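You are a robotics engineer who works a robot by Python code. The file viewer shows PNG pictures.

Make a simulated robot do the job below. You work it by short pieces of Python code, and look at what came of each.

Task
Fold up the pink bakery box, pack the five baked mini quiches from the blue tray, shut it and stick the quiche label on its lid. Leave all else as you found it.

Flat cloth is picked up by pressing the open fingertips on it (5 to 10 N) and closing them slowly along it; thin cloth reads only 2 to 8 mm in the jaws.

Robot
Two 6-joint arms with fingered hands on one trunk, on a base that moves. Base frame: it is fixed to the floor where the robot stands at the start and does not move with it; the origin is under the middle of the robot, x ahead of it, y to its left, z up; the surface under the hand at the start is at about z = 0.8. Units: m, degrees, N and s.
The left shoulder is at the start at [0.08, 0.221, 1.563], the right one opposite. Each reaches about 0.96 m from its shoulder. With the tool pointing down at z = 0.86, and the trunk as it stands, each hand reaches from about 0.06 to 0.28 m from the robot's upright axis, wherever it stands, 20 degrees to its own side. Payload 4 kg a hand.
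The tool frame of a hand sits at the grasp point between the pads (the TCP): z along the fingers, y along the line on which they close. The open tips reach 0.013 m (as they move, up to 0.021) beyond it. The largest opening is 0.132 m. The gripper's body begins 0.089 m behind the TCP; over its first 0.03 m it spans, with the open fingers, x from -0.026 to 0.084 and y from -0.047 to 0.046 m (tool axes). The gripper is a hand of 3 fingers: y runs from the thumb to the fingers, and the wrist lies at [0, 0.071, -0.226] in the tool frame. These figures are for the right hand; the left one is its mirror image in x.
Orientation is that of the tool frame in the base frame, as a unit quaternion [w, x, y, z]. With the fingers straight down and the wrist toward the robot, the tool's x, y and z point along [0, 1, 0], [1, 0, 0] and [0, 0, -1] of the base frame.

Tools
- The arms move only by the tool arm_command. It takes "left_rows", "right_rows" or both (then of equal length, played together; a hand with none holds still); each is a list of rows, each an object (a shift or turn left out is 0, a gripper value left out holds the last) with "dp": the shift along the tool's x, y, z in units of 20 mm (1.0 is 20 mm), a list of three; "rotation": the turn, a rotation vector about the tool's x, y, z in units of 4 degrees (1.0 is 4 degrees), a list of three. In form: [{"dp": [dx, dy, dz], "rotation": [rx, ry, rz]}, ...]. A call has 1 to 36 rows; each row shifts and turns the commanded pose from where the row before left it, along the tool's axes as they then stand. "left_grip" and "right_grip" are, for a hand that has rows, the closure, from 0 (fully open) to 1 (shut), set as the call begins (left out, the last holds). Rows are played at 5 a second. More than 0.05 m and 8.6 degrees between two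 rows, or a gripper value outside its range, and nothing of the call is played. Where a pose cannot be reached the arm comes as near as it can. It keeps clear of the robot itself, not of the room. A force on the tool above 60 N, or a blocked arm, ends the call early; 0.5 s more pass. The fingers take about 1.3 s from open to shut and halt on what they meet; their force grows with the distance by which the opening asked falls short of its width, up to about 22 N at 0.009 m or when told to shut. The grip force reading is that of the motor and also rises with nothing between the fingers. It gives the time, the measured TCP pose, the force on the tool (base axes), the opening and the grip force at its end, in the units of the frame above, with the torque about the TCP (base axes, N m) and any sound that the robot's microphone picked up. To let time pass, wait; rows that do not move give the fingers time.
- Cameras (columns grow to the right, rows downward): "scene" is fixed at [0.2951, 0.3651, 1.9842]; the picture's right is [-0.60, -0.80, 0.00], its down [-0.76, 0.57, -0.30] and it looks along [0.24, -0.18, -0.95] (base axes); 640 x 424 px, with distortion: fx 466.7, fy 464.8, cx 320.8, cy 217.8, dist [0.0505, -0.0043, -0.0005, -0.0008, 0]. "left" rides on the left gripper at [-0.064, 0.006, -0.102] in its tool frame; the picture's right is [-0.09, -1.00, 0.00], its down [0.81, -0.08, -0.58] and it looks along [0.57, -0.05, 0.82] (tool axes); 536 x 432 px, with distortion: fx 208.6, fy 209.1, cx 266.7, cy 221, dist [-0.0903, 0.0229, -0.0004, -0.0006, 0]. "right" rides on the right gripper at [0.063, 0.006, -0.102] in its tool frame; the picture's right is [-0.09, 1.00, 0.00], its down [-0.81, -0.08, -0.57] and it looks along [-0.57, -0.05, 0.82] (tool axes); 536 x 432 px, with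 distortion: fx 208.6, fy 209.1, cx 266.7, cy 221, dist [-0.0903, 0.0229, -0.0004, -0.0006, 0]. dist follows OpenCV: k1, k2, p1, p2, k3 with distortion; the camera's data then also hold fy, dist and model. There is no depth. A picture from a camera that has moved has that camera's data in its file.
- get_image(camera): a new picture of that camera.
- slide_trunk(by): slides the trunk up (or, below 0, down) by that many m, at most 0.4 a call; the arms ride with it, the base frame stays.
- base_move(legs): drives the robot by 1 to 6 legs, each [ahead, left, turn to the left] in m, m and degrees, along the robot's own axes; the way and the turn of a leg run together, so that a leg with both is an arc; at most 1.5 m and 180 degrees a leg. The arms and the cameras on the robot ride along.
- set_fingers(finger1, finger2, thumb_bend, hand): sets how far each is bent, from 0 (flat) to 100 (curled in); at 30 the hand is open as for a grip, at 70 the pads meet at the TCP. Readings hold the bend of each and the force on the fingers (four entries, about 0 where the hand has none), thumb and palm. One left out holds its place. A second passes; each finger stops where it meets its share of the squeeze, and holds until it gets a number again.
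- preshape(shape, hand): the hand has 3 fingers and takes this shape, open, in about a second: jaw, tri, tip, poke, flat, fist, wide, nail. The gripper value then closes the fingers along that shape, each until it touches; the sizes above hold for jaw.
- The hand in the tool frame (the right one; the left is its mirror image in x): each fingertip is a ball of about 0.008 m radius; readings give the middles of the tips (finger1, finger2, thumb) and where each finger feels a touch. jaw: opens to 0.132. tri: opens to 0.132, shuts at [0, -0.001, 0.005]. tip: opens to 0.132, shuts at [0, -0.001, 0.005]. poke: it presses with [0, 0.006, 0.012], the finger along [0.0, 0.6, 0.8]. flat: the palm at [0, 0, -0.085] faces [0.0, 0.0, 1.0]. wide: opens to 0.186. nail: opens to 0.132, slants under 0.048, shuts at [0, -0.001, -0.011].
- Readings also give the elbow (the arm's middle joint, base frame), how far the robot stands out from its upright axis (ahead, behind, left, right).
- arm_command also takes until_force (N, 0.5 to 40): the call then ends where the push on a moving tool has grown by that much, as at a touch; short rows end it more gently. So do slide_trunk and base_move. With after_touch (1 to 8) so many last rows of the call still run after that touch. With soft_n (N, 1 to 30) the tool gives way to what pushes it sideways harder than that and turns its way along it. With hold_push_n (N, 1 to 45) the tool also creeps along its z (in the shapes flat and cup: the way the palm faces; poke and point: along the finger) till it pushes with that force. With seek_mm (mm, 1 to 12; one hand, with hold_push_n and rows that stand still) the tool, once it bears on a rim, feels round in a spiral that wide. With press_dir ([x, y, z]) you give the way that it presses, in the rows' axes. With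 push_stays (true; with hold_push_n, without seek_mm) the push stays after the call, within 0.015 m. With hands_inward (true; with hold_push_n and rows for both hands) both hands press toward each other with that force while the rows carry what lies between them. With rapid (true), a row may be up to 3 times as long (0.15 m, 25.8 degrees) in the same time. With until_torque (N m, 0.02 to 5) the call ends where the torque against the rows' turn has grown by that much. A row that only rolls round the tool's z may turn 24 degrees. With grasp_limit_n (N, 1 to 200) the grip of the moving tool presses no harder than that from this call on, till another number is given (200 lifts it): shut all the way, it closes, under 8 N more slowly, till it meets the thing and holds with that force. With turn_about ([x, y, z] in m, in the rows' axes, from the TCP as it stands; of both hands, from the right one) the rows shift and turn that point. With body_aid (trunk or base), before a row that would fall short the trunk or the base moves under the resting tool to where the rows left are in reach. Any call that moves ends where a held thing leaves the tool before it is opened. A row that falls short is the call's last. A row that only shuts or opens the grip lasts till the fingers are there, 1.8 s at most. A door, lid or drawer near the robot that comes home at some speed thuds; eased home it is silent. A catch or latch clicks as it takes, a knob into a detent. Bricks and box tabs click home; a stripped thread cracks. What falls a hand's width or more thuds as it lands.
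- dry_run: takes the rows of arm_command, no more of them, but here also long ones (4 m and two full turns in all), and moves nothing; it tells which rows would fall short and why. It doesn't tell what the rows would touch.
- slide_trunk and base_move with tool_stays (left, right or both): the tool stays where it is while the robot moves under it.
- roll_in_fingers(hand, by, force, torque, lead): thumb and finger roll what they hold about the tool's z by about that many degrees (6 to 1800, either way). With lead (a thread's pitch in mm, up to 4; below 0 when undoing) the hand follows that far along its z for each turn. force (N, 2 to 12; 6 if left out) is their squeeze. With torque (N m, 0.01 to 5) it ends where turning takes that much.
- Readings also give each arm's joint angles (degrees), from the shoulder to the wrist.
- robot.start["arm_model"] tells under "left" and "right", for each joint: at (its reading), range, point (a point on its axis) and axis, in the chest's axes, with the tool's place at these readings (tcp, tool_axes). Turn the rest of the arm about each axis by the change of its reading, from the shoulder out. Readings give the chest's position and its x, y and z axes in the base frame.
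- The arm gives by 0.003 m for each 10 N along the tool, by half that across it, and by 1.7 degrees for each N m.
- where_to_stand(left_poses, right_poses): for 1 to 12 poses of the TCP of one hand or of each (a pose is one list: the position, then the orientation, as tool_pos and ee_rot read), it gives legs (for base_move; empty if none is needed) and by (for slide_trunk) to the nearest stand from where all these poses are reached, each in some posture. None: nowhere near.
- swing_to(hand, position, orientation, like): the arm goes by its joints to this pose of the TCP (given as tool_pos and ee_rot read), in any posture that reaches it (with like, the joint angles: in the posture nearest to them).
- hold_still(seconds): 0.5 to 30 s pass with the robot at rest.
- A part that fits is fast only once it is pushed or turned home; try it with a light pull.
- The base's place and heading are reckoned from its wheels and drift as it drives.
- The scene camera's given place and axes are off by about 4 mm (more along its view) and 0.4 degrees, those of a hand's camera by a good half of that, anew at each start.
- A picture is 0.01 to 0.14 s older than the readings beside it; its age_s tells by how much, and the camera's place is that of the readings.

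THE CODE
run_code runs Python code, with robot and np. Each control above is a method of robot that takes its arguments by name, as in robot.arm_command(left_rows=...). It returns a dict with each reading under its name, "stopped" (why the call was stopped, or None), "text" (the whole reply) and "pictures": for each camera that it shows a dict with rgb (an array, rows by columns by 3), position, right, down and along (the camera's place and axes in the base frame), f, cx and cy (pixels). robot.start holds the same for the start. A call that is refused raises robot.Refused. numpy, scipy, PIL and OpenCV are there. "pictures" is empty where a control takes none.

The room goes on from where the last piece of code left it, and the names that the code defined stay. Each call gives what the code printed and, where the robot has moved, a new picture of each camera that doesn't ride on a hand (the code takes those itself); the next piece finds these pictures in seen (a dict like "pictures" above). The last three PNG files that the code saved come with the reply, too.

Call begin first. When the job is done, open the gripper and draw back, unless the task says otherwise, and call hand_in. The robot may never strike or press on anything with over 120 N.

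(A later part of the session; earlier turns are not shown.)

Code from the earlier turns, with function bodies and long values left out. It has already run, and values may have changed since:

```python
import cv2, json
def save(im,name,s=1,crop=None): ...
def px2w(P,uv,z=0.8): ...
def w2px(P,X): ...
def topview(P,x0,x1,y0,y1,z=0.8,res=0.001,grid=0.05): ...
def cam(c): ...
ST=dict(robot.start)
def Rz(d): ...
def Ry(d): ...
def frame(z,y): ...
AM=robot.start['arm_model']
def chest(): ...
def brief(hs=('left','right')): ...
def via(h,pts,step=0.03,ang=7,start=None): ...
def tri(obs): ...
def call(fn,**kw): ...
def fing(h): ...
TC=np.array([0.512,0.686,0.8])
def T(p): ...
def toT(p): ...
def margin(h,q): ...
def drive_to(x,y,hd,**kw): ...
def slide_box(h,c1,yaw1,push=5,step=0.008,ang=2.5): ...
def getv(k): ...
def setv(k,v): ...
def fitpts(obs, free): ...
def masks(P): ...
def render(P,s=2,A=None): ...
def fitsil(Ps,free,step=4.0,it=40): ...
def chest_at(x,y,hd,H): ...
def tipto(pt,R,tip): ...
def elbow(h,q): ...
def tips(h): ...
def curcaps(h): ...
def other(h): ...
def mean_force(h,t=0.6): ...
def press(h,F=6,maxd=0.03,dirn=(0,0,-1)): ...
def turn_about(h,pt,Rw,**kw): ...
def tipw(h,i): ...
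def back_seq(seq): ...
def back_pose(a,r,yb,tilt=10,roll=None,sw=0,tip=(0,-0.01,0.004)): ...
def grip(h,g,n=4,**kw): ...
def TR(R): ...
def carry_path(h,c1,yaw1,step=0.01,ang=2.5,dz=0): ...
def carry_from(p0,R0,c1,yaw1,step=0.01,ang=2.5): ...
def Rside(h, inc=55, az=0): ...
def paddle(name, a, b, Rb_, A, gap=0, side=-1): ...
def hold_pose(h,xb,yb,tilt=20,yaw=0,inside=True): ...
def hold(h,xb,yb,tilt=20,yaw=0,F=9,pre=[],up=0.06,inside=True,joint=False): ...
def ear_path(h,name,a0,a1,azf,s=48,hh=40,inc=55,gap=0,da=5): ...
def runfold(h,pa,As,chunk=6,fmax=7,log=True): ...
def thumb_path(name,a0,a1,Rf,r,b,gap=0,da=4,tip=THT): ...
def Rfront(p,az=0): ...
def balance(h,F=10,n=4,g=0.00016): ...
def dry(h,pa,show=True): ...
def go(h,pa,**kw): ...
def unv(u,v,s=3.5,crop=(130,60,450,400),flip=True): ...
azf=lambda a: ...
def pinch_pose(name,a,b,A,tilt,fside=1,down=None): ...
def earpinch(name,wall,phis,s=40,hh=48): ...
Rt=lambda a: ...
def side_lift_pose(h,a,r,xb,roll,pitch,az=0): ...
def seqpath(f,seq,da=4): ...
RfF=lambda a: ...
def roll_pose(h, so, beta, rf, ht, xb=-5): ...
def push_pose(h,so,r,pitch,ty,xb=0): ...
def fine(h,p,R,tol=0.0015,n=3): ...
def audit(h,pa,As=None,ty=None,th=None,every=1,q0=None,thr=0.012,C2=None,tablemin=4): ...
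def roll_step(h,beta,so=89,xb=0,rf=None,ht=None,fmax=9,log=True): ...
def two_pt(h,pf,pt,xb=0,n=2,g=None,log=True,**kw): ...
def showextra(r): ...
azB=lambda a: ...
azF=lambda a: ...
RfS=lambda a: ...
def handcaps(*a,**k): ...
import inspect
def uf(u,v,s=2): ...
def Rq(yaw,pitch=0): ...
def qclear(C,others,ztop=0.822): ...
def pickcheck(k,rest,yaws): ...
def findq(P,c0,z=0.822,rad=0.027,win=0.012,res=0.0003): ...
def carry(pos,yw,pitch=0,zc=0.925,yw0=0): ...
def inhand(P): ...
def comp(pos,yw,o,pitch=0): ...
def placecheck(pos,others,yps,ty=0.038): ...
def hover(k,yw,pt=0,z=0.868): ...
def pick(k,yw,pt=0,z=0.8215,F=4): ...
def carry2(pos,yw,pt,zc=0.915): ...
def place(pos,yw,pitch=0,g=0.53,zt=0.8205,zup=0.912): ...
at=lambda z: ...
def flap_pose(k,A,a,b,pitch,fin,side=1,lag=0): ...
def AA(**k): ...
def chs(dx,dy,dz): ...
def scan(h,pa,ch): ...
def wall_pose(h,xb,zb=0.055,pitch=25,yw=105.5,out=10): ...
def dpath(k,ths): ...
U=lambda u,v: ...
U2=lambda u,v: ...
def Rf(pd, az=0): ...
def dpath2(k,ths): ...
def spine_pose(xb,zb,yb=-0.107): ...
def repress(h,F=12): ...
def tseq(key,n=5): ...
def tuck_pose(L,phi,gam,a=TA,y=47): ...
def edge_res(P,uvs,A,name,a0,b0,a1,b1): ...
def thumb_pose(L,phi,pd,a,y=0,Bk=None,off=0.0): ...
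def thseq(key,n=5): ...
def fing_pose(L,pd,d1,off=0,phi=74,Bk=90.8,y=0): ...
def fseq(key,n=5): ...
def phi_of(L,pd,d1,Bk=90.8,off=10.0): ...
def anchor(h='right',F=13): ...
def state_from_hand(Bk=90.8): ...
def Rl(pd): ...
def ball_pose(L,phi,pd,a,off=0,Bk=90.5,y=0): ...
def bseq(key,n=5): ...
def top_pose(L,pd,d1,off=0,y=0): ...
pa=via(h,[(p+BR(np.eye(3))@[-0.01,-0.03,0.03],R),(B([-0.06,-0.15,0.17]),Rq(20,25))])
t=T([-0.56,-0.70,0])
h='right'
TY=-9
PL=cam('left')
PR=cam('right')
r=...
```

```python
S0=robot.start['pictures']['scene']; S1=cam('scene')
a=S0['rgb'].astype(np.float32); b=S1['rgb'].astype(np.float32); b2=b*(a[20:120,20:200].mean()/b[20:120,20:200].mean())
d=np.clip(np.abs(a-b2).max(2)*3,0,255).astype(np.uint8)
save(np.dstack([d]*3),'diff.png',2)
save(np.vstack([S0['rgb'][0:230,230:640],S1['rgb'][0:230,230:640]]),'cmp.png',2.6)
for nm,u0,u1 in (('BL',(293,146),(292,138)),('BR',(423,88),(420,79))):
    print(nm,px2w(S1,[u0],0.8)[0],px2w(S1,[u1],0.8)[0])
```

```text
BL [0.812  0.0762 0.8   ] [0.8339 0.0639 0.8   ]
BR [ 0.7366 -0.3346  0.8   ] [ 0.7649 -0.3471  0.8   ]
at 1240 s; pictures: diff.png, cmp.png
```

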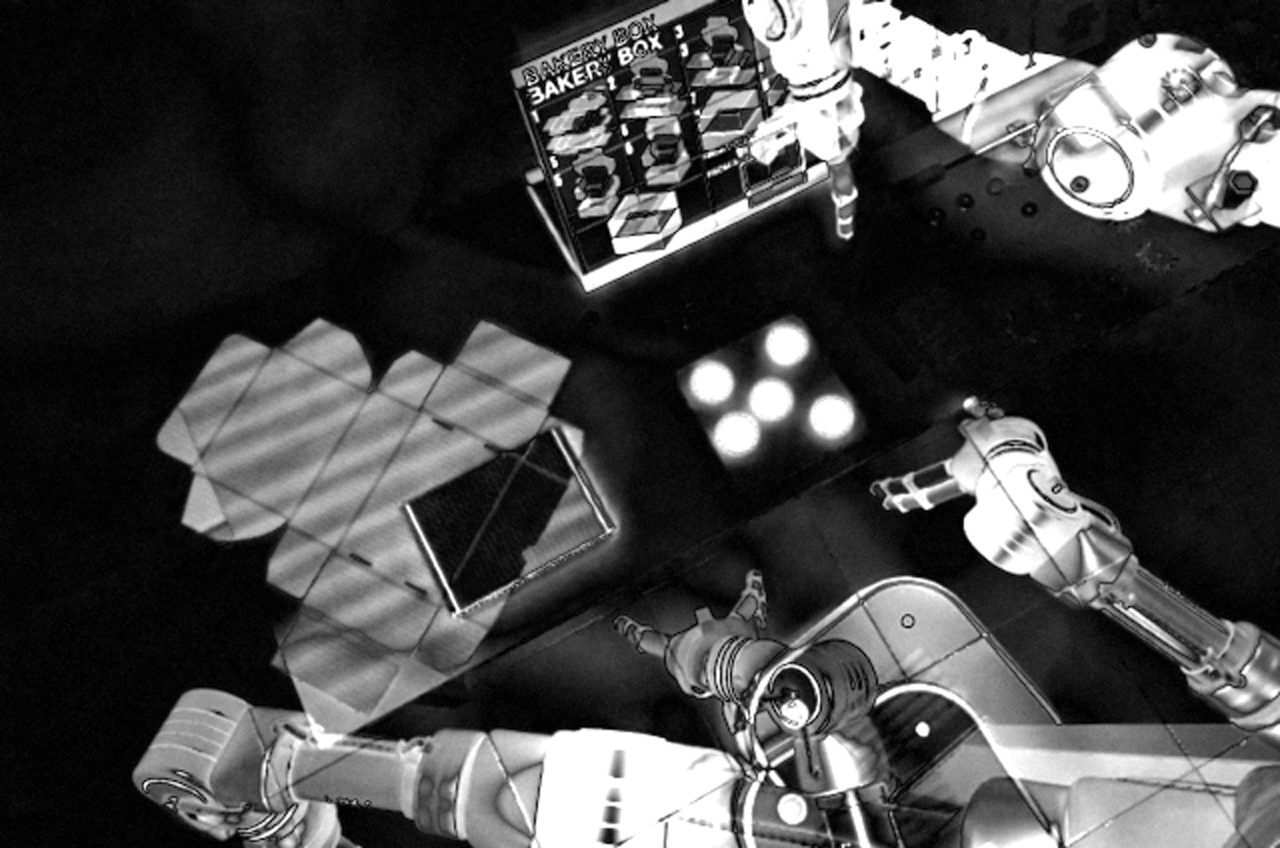

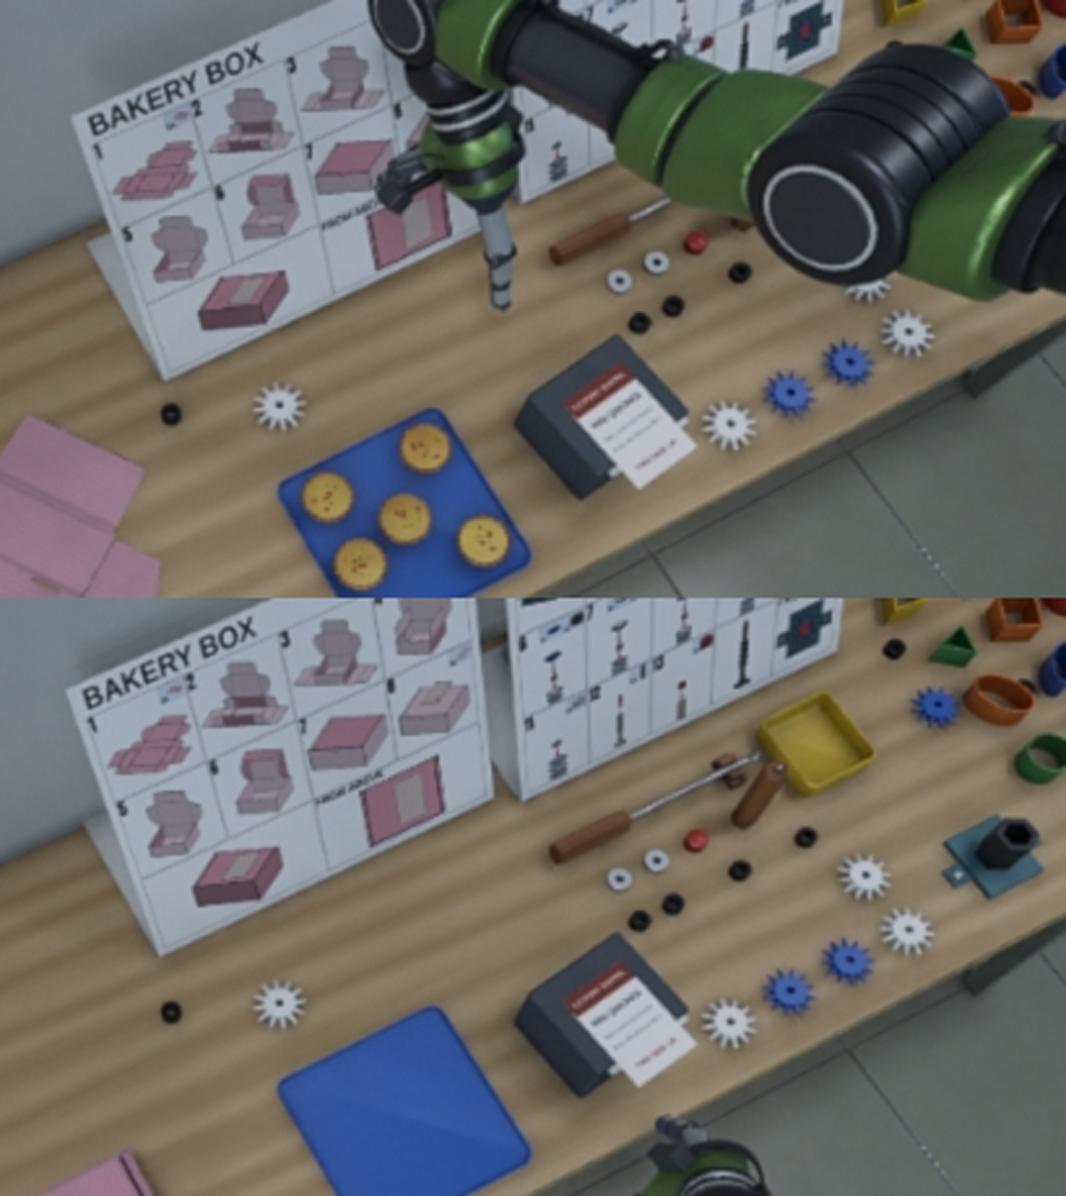

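```python
_drive0=drive_to
def drive_to(x,y,hd,**kw):
    d=(np.array([x,y,0.8])-np.array([0.512,0.686,0.8]))@Rz(-9); assert -0.75<d[0]<-0.30 and -1.0<d[1]<0.1,'target not in front of the table: %s'%d
    return _drive0(x,y,hd,**kw)
h='right'
pa=via(h,[([0.45,-0.235,0.99],Rz(-9)@Ry(-3)@frame([0,0,-1],[0,1,0]))]); print(audit(h,pa)); go(h,pa)
D1=cam('right'); save(np.ascontiguousarray(D1['rgb'][::-1,::-1]),'d1.png',2.5)
pa=via(h,[([0.37,-0.17,0.93],Rz(-30)@Ry(-30)@frame([0,0,-1],[0,1,0]))]); print(audit(h,pa)); go(h,pa)
D2=cam('right'); save(np.ascontiguousarray(D2['rgb'][::-1,::-1]),'d2.png',2.5)
```

```text
check right err 0.0000 margin 24.5 [ -1.  25.   0.  66. -40. -91. -87.]
True
t=1241.9 stop=None
 R p=[0.4491, -0.2374, 0.9891] F=[0.7, -0.1, 0.4] w=0.1297 gf=0.1 q=[-1, 24, 0, 68, -40, -91, -88]
check right err 0.0000 margin 23.6 [-15.   3.   0.  82. -48. -91. -40.]
True
t=1243.5 stop=None
 R p=[0.372, -0.168, 0.9295] F=[-0.6, -0.7, 0.4] w=0.1297 gf=0.2 q=[-15, 3, 0, 82, -48, -92, -40]
at 1244 s; pictures: scene, d1.png, d2.png
```

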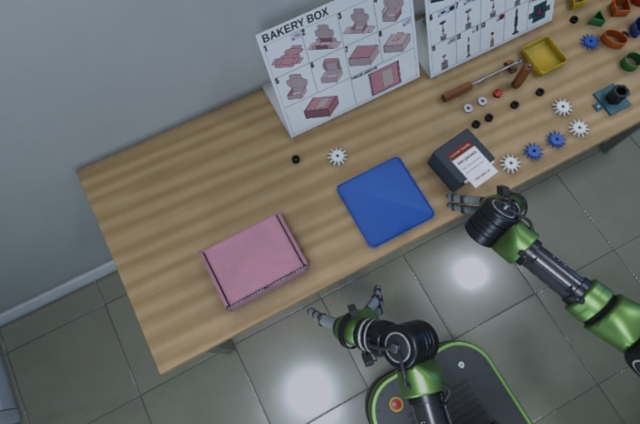

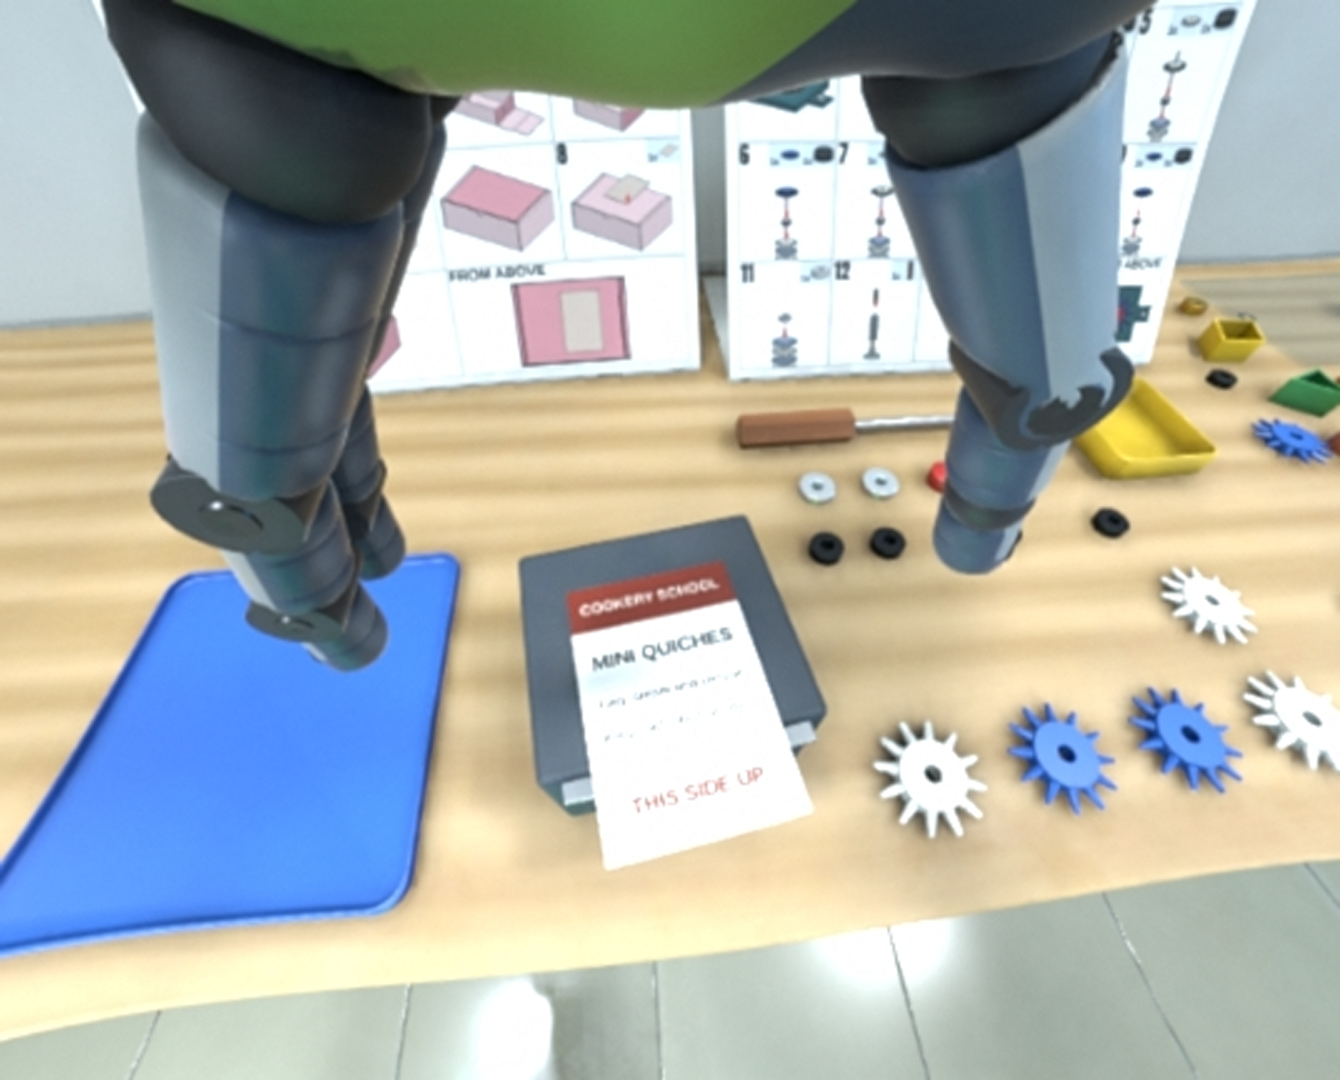

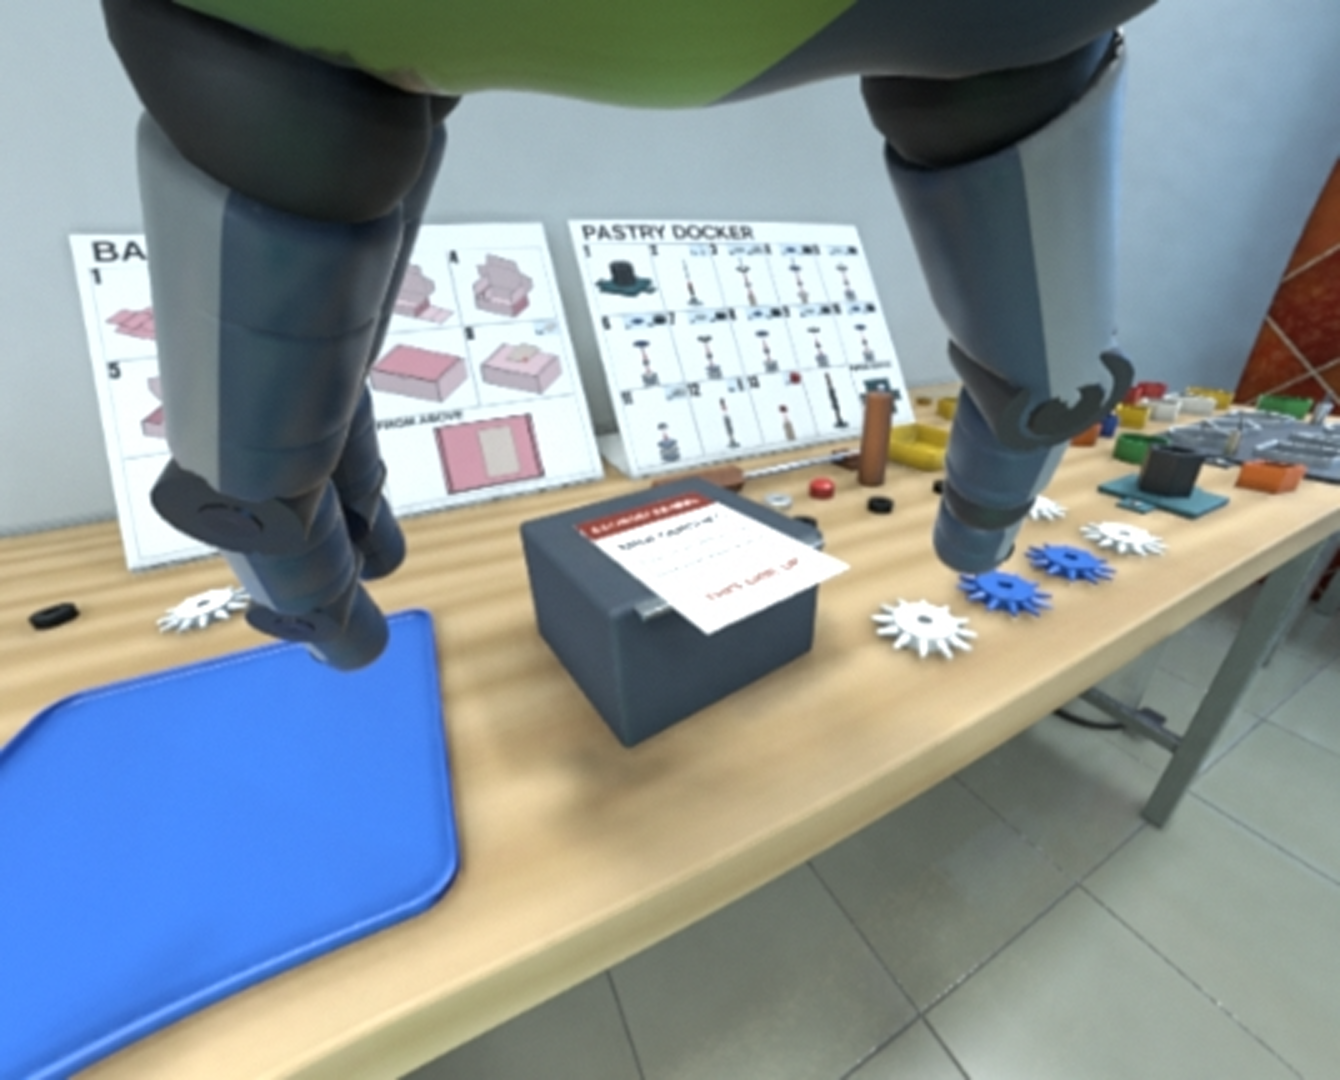

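```python
u=lambda a,b: uf(a,b,2.5)
pts={'LNL':((607,868),(710,634)),'LNR':((812,811),(850,566)),'LFL':((568,592),(572,525)),'LFR':((722,561),(696,491)),
'lipL':((564,803),(644,617)),'lipR':((814,738),(822,541)),'topFL':((519,561),(522,524)),'topFR':((746,517),(701,478)),'botNL':((572,814),(629,745)),'gear':((933,774),(927,620)),'trayNR':((400,900),(452,880))}
LP={}
for k,(a,b) in pts.items():
    X,e=tri([(D1,u(*a)),(D2,u(*b))]); LP[k]=X; print(k,X,np.round(e,4))
print(np.linalg.norm(LP['LNL']-LP['LNR']),np.linalg.norm(LP['LNL']-LP['LFL']),np.linalg.norm(LP['LNR']-LP['LFR']),np.linalg.norm(LP['LFL']-LP['LFR']))
save(topview(D1,0.38,0.60,-0.37,-0.15,z=LP['LNL'][2],res=0.00025,grid=0.02),'t1.png')
save(np.ascontiguousarray(D2['rgb'][::-1,::-1]),'d2.png',7,crop=(195,180,350,305))
```

```text
LNL [ 0.4021 -0.2031  0.8732] [0.0004 0.0004]
LNR [ 0.4013 -0.28    0.8738] [0.0003 0.0003]
LFL [ 0.5196 -0.205   0.873 ] [0.0007 0.0007]
LFR [ 0.5163 -0.2825  0.8739] [0.0007 0.0007]
lipL [ 0.4275 -0.1912  0.8717] [0.0004 0.0004]
lipR [ 0.4266 -0.2917  0.8723] [0.0005 0.0005]
topFL [ 0.5435 -0.1844  0.8717] [0.0007 0.0007]
topFR [ 0.5421 -0.3052  0.8699] [0.0013 0.0013]
botNL [ 0.4365 -0.1837  0.8004] [0.0001 0.0001]
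gear [ 0.4054 -0.3659  0.8057] [0.0003 0.0003]
trayNR [ 0.4176 -0.1004  0.8037] [0.0002 0.0002]
0.07689120670608977 0.11746294216031058 0.11494041184632658 0.07751117087874547
at 1244 s; pictures: t1.png, d2.png
```

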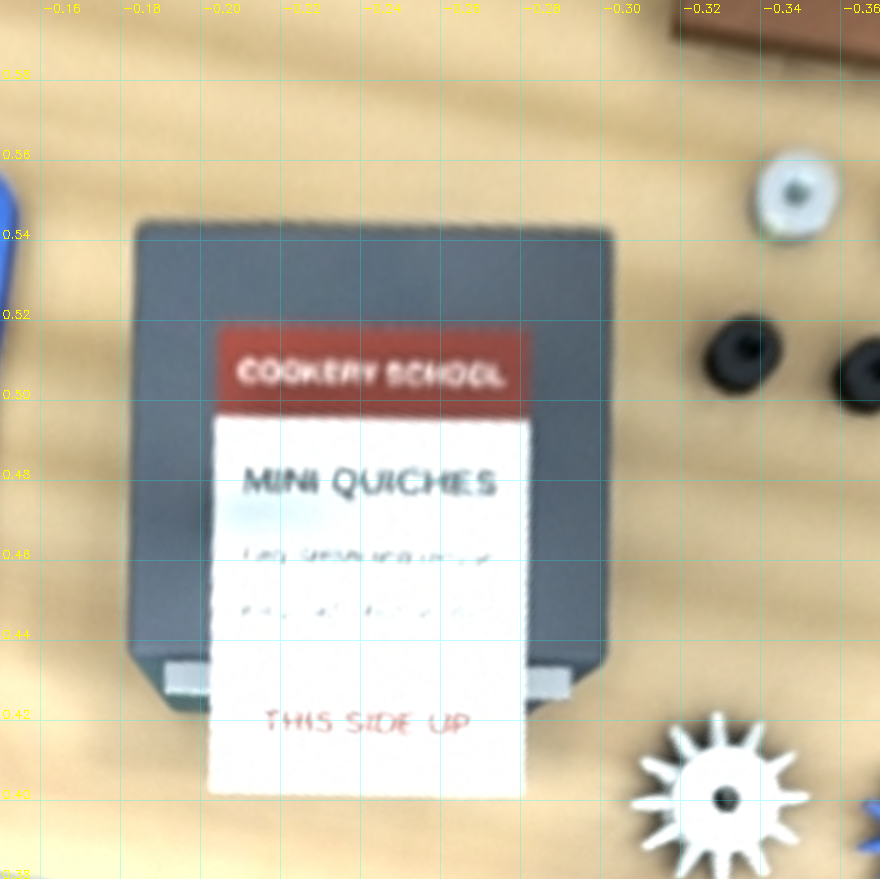

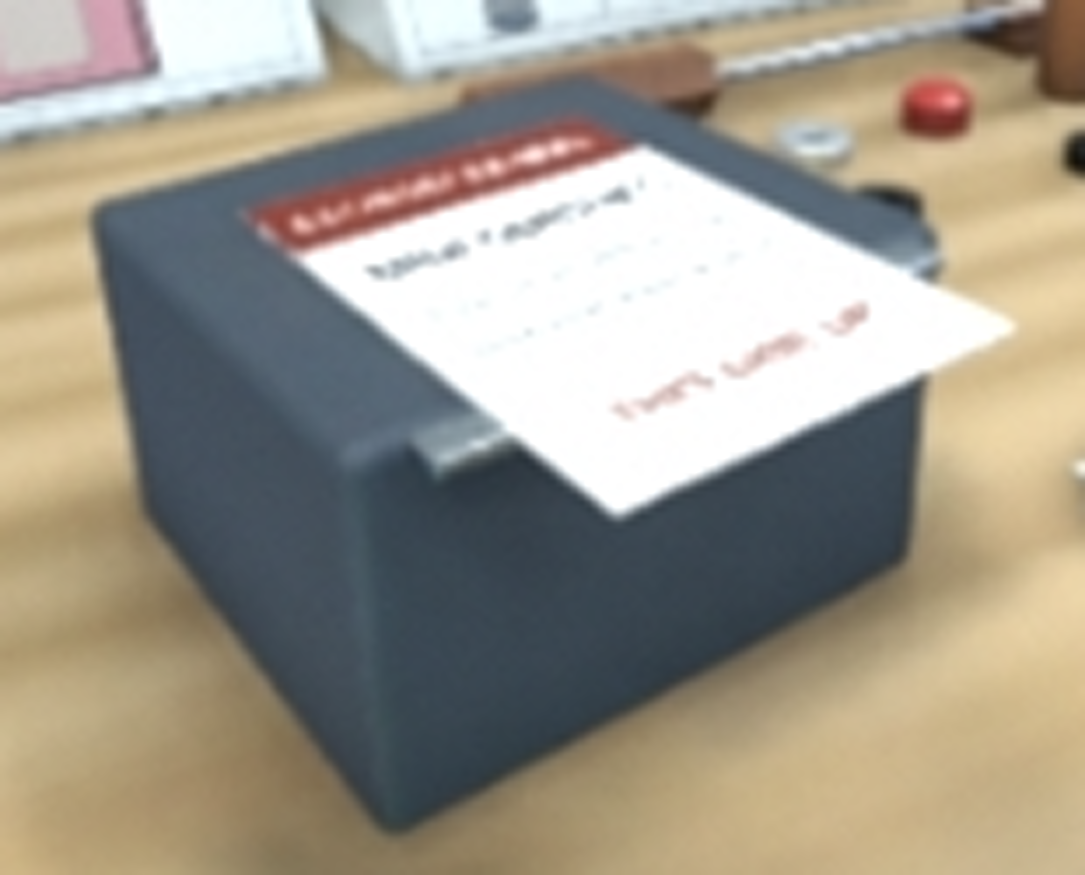

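```python
P=cam('right'); S=cam('scene')
save(P['rgb'],'r.png',2); save(S['rgb'],'s.png',2)
brief()
```

```text
t=1243.5 stop=None
 L p=[0.3641, 0.2513, 0.9726] F=[-0.7, 0.0, -0.6] w=0.1320 gf=0.0 q=[-16, -16, 0, 108, -44, -70, -70]
 R p=[0.372, -0.168, 0.9295] F=[-0.6, -0.7, 0.4] w=0.1297 gf=0.2 q=[-15, 3, 0, 82, -48, -92, -40]
at 1244 s; pictures: r.png, s.png
```

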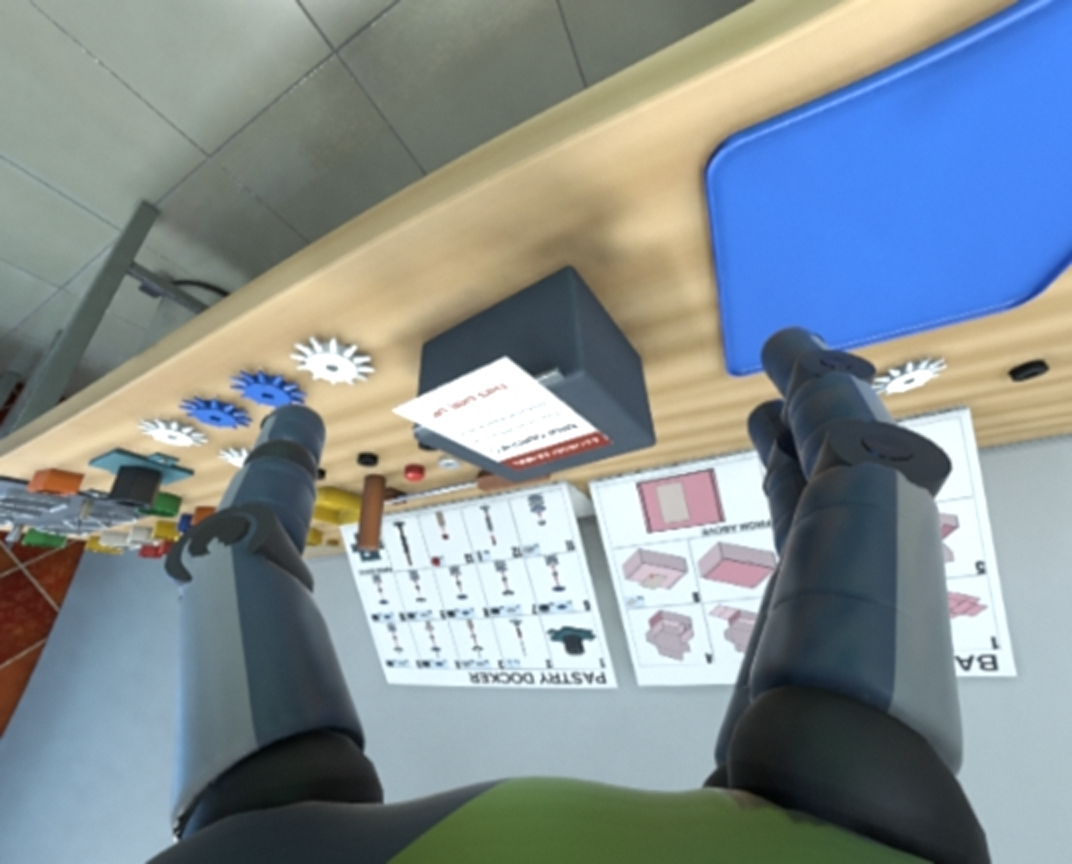

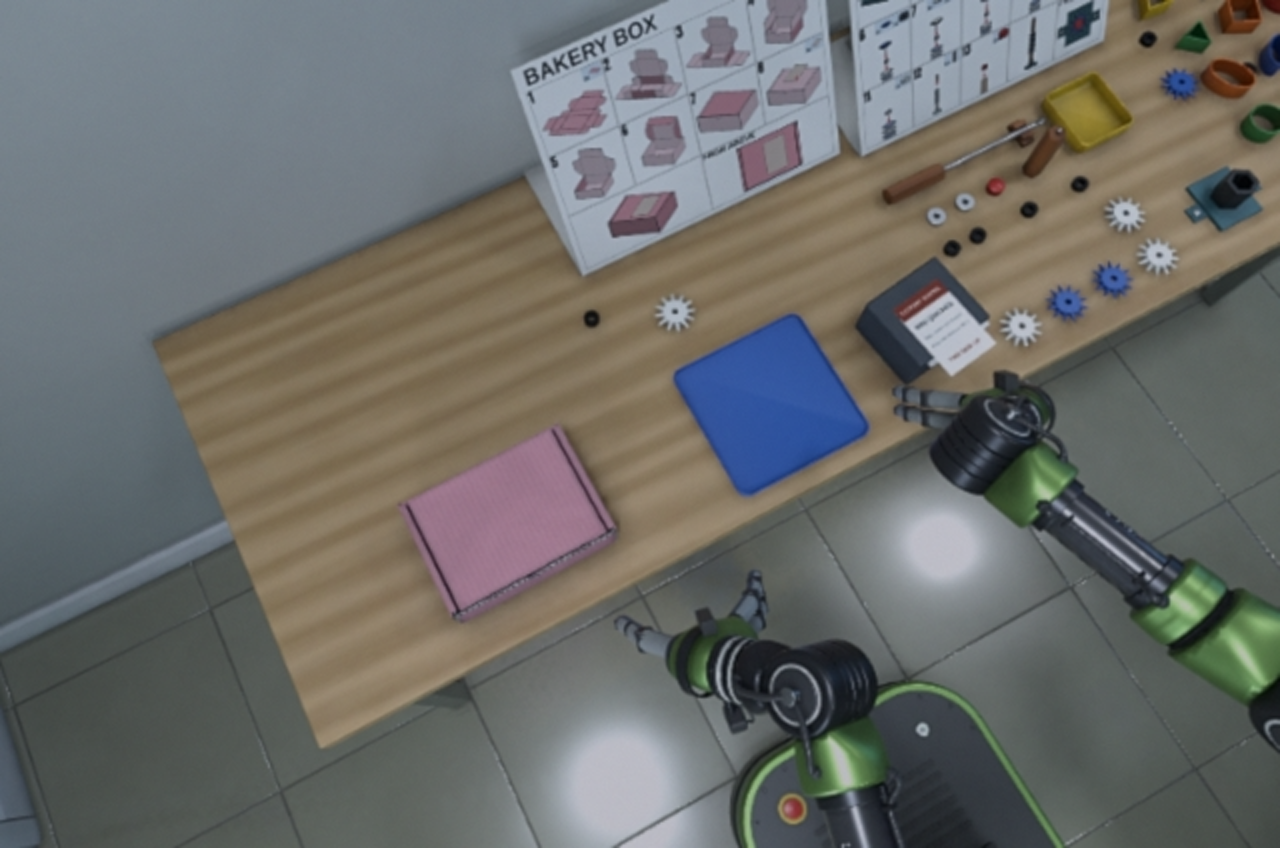

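```python
cp,cR=chest(); print(cp,ST['robot x, y, heading'])
Rg=Rfront(2,-1); pg=np.array([0.408,-0.2415,0.874])
pa=via('right',[(pg,Rg),(pg+[-0.03,0,0.06],Rg)],start=(pg+[-0.07,0,0],Rg))
for dz in (0,-0.1,-0.2,-0.3,-0.4):
    b=scan('right',pa,(cp+[0,0,dz],cR))
    print(dz,None if b is None else (round(b[0],1),np.round(b[1][0]),np.round(b[1][-1])))
print(AM['right']['range'])
print(toT(np.array([[0.36,-0.24,0.8],[0.40,-0.24,0.8]])))
save(D1['rgb'][::-1,::-1],'d1.png',2); save(D2['rgb'][::-1,::-1],'d2.png',2)
```

```text
[-0.1284  0.128   1.5657] [-0.1335, 0.1257, -7.5]
0 (np.float64(47.4), array([ 23.,  -4.,   0.,  57.,  68., -24., -88.]), array([ 22.,  -9.,   0.,  74.,  46., -29., -62.]))
-0.1 (np.float64(49.4), array([ 23., -14.,   0.,  86.,  40., -35., -56.]), array([ 22., -15.,   0.,  98.,  31., -43., -44.]))
-0.2 (np.float64(31.5), array([ 23., -18.,   0., 107.,  30., -49., -42.]), array([ 22., -16.,   0., 116.,  25., -57., -34.]))
-0.3 (np.float64(17.2), array([ 23., -18.,   0., 123.,  24., -64., -33.]), array([ 22., -13.,   0., 130.,  22., -74., -26.]))
-0.4 (np.float64(6.4), array([ 23., -12.,   0., 137.,  22., -81., -25.]), array([ 21.,  -4.,   0., 141.,  21., -92., -19.]))
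[[-107.0, 107.0], [-66.0, 124.0], [0.0, 0.0], [2.0, 147.0], [-164.0, 164.0], [-115.0, 115.0], [-172.0, 172.0]]
[[-0.0053 -0.9384  0.    ]
 [ 0.0342 -0.9321  0.    ]]
at 1244 s; pictures: d1.png, d2.png
```

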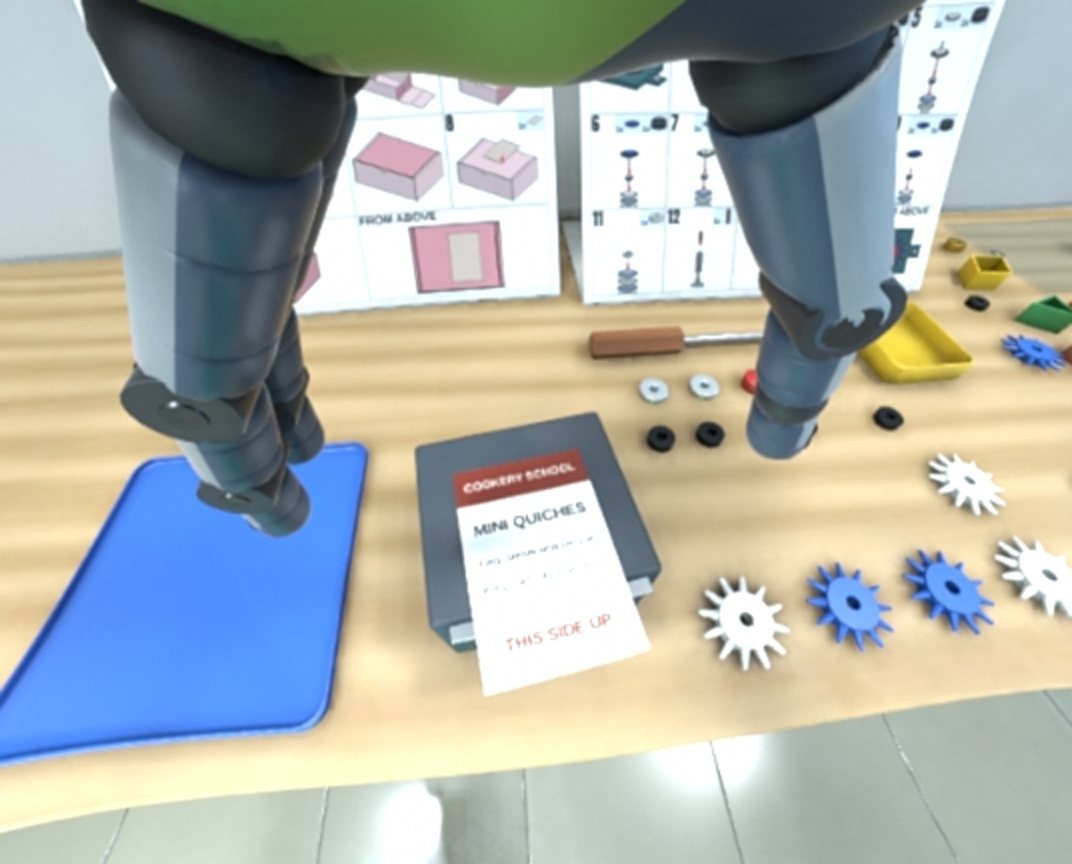

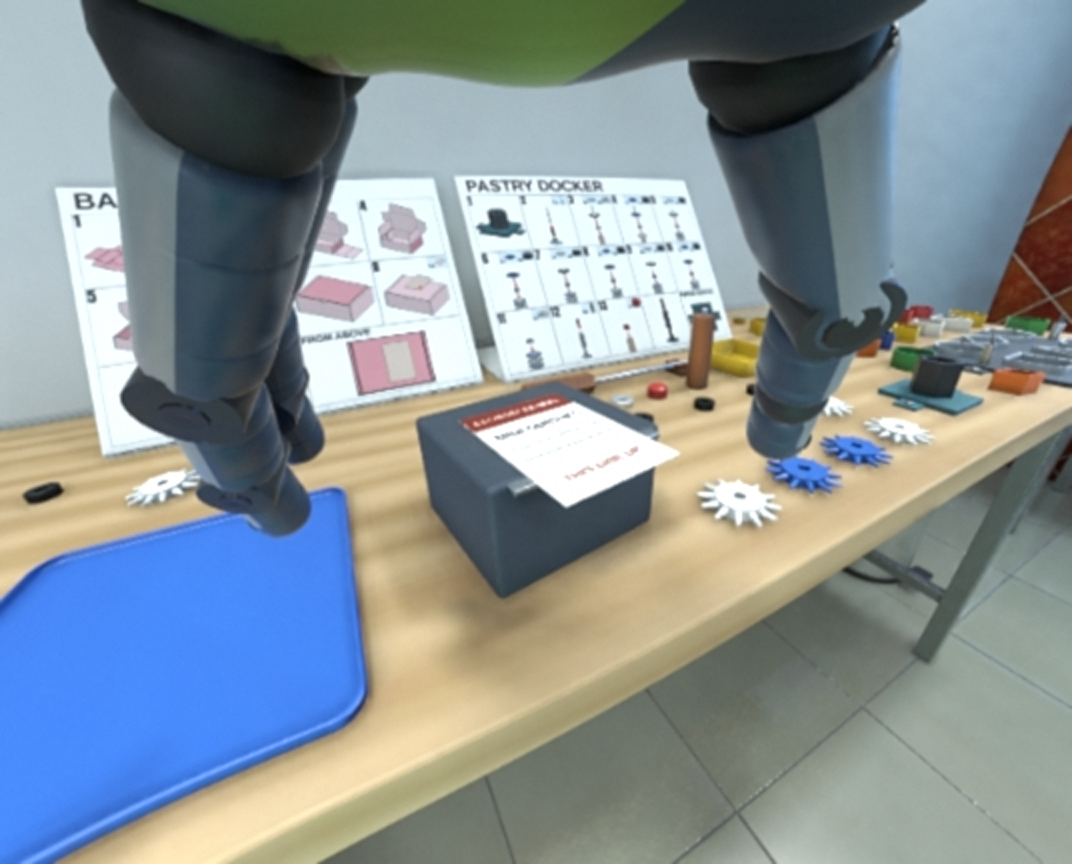

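```python
Rg=Rfront(0,-1)
pa=via('right',[([0.31,-0.20,0.98],None),([0.33,-0.2415,0.95],Rg)])
print(audit('right',pa))
go('right',pa,right_grip=0.72)
grip('right',0.72,3)
P=cam('right'); save(P['rgb'],'r.png',2)
```

```text
check right err 0.0001 margin 20.4 [ 28. -16.   0.  82.  53. -33. -72.]
True
t=1247.5 stop=None
 R p=[0.3294, -0.2426, 0.9509] F=[-0.9, -0.8, -0.3] w=0.0358 gf=0.0 q=[29, -16, 0, 82, 53, -34, -73]
t=1248.2 stop=None
 R p=[0.3292, -0.2423, 0.9507] F=[-0.1, 0.8, -0.5] w=0.0358 gf=0.0 q=[29, -16, 0, 82, 53, -34, -73]
right jaw [59.0, 59.0, 59.0] [[0.0118, 0.0258, 0.0049], [-0.0113, 0.027, 0.0051], [0.0002, -0.0276, 0.0038]] forces [0.1, 0.0, 0.0, 0.1, 0.1, 0.1] w 0.0358
at 1248 s; pictures: scene, r.png
```

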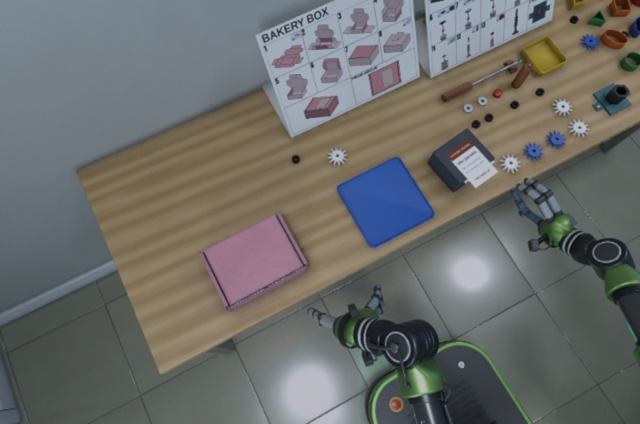

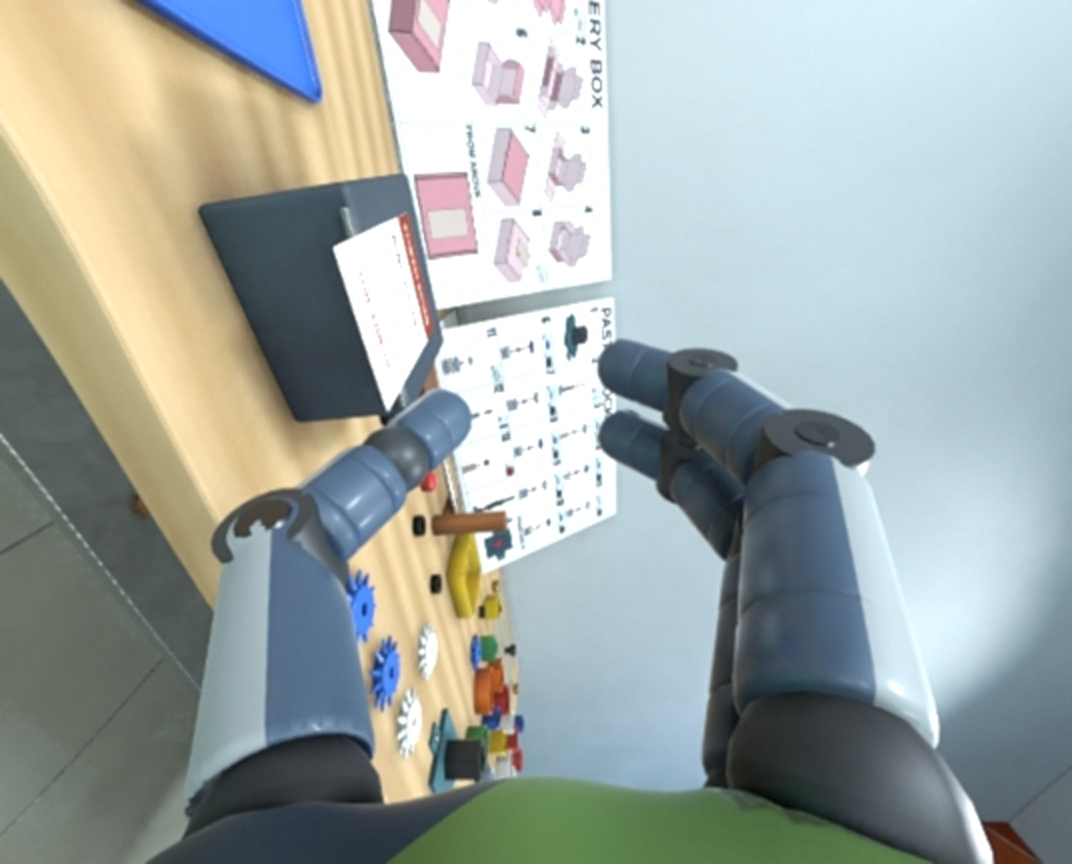

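```python
D3=P
def mark(P,pts,s=2,rot=True,lines=None,crop=None):
    im=cv2.resize(P['rgb'],None,fx=s,fy=s,interpolation=cv2.INTER_CUBIC)
    for a in (w2px(P,pts)+.5)*s-.5: cv2.circle(im,(int(round(a[0])),int(round(a[1]))),3,(0,255,0),1)
    if crop is not None: x0,y0,x1,y1=[int(v*s) for v in crop]; im=im[y0:y1,x0:x1]
    return np.ascontiguousarray(np.rot90(im)) if rot else im
LC=np.array([LP[k] for k in ('LNL','LNR','LFR','LFL')])
pa=via('right',[([0.365,-0.2415,0.895],Rg)],step=0.015)
print(audit('right',pa))
go('right',pa,until_force=6)
D4=cam('right')
save(mark(D3,LC,4,crop=(120,60,340,280)),'a.png'); save(mark(D4,LC,4,crop=(150,80,370,300)),'b.png')
```

```text
check right err 0.0000 margin 51.9 [ 23.  -6.   0.  62.  67. -25. -86.]
True
t=1251.4 stop=None
 R p=[0.3661, -0.2413, 0.8958] F=[-0.7, -0.7, 0.2] w=0.0358 gf=0.0 q=[24, -6, 0, 63, 67, -25, -85]
at 1251 s; pictures: scene, a.png, b.png
```

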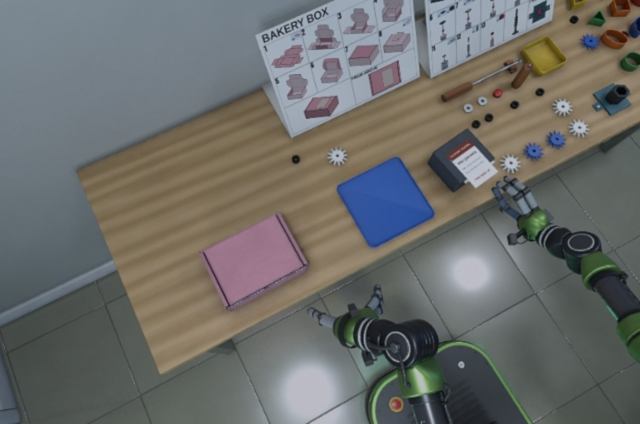

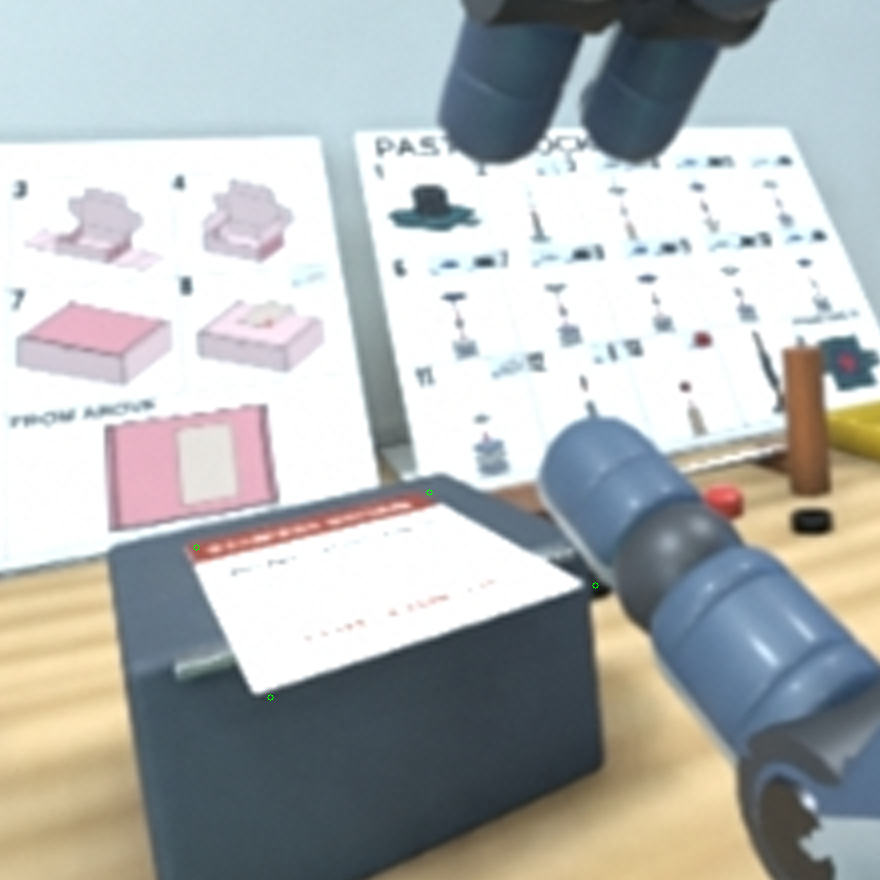

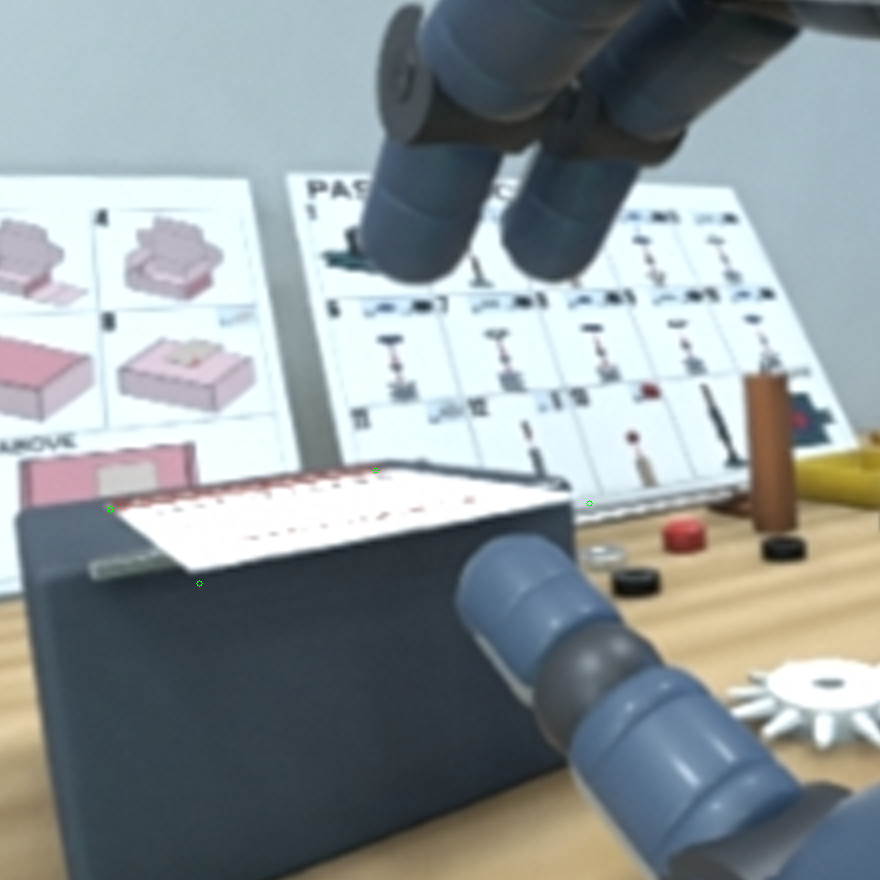

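```python
def ur(c,r,crop,s=4):
    x0,y0,x1,y1=crop; W=(x1-x0)*s
    return np.array([((W-1-r)+.5)/s-.5+x0,(c+.5)/s-.5+y0])
c3=(120,60,340,280); c4=(150,80,370,300)
o={'NL':[(D3,ur(255,694,c3)),(D4,ur(189,571,c4)),(D1,uf(484,696)),(D2,uf(568,505))],
   'NR':[(D3,ur(583,584,c3)),(D4,ur(572,494,c4)),(D1,uf(648,651)),(D2,uf(679,454))],
   'FL':[(D3,ur(186,543,c3)),(D4,ur(100,506,c4)),(D1,uf(453,474)),(D2,uf(462,420))]}
for k,v in o.items(): print(k,tri(v),tri(v[:2])[0])
```

```text
NL (array([ 0.4012, -0.2017,  0.8753]), [0.001332389566894478, 0.00016169335180328767, 0.0007250743339505161, 0.0009920077745776547]) [ 0.3991 -0.2006  0.876 ]
NR (array([ 0.4006, -0.2769,  0.8756]), [0.000642573086505021, 0.0014703954283235004, 0.0017454933764625646, 0.0010905088388211126]) [ 0.3991 -0.2748  0.8765]
FL (array([ 0.5167, -0.2038,  0.875 ]), [0.0017798027022301042, 0.0016388832623215961, 0.0014040435430425278, 0.0023840626802321212]) [ 0.5238 -0.2029  0.8739]
at 1251 s; pictures: none, as the robot has not moved
```

```python
pg=np.array([0.408,-0.2392,0.8762])
pa=via('right',[([0.372,pg[1],pg[2]],Rg),(pg,Rg)],step=0.008)
print(audit('right',pa))
go('right',pa,until_force=3)
fine('right',pg,Rg,tol=0.0008)
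D5=cam('right'); save(mark(D5,LC,4,crop=(150,80,370,300)),'b.png'); fing('right')
```

```text
check right err 0.0002 margin 45.2 [ 19.   3.   0.  47.  80. -20. -97.]
True
t=1254.1 stop=None
 R p=[0.4079, -0.2397, 0.8756] F=[-1.5, 0.2, -0.1] w=0.0358 gf=0.0 q=[19, 2, 0, 49, 79, -20, -96]
 fine err [-0.1 -0.5 -0.6]
right jaw [59.0, 59.0, 59.0] [[0.0118, 0.0258, 0.0049], [-0.0113, 0.027, 0.0051], [0.0002, -0.0276, 0.0038]] forces [0.0, 0.0, 0.0, 0.0, 0.0, 0.0] w 0.0358
at 1254 s; pictures: scene, b.png
```

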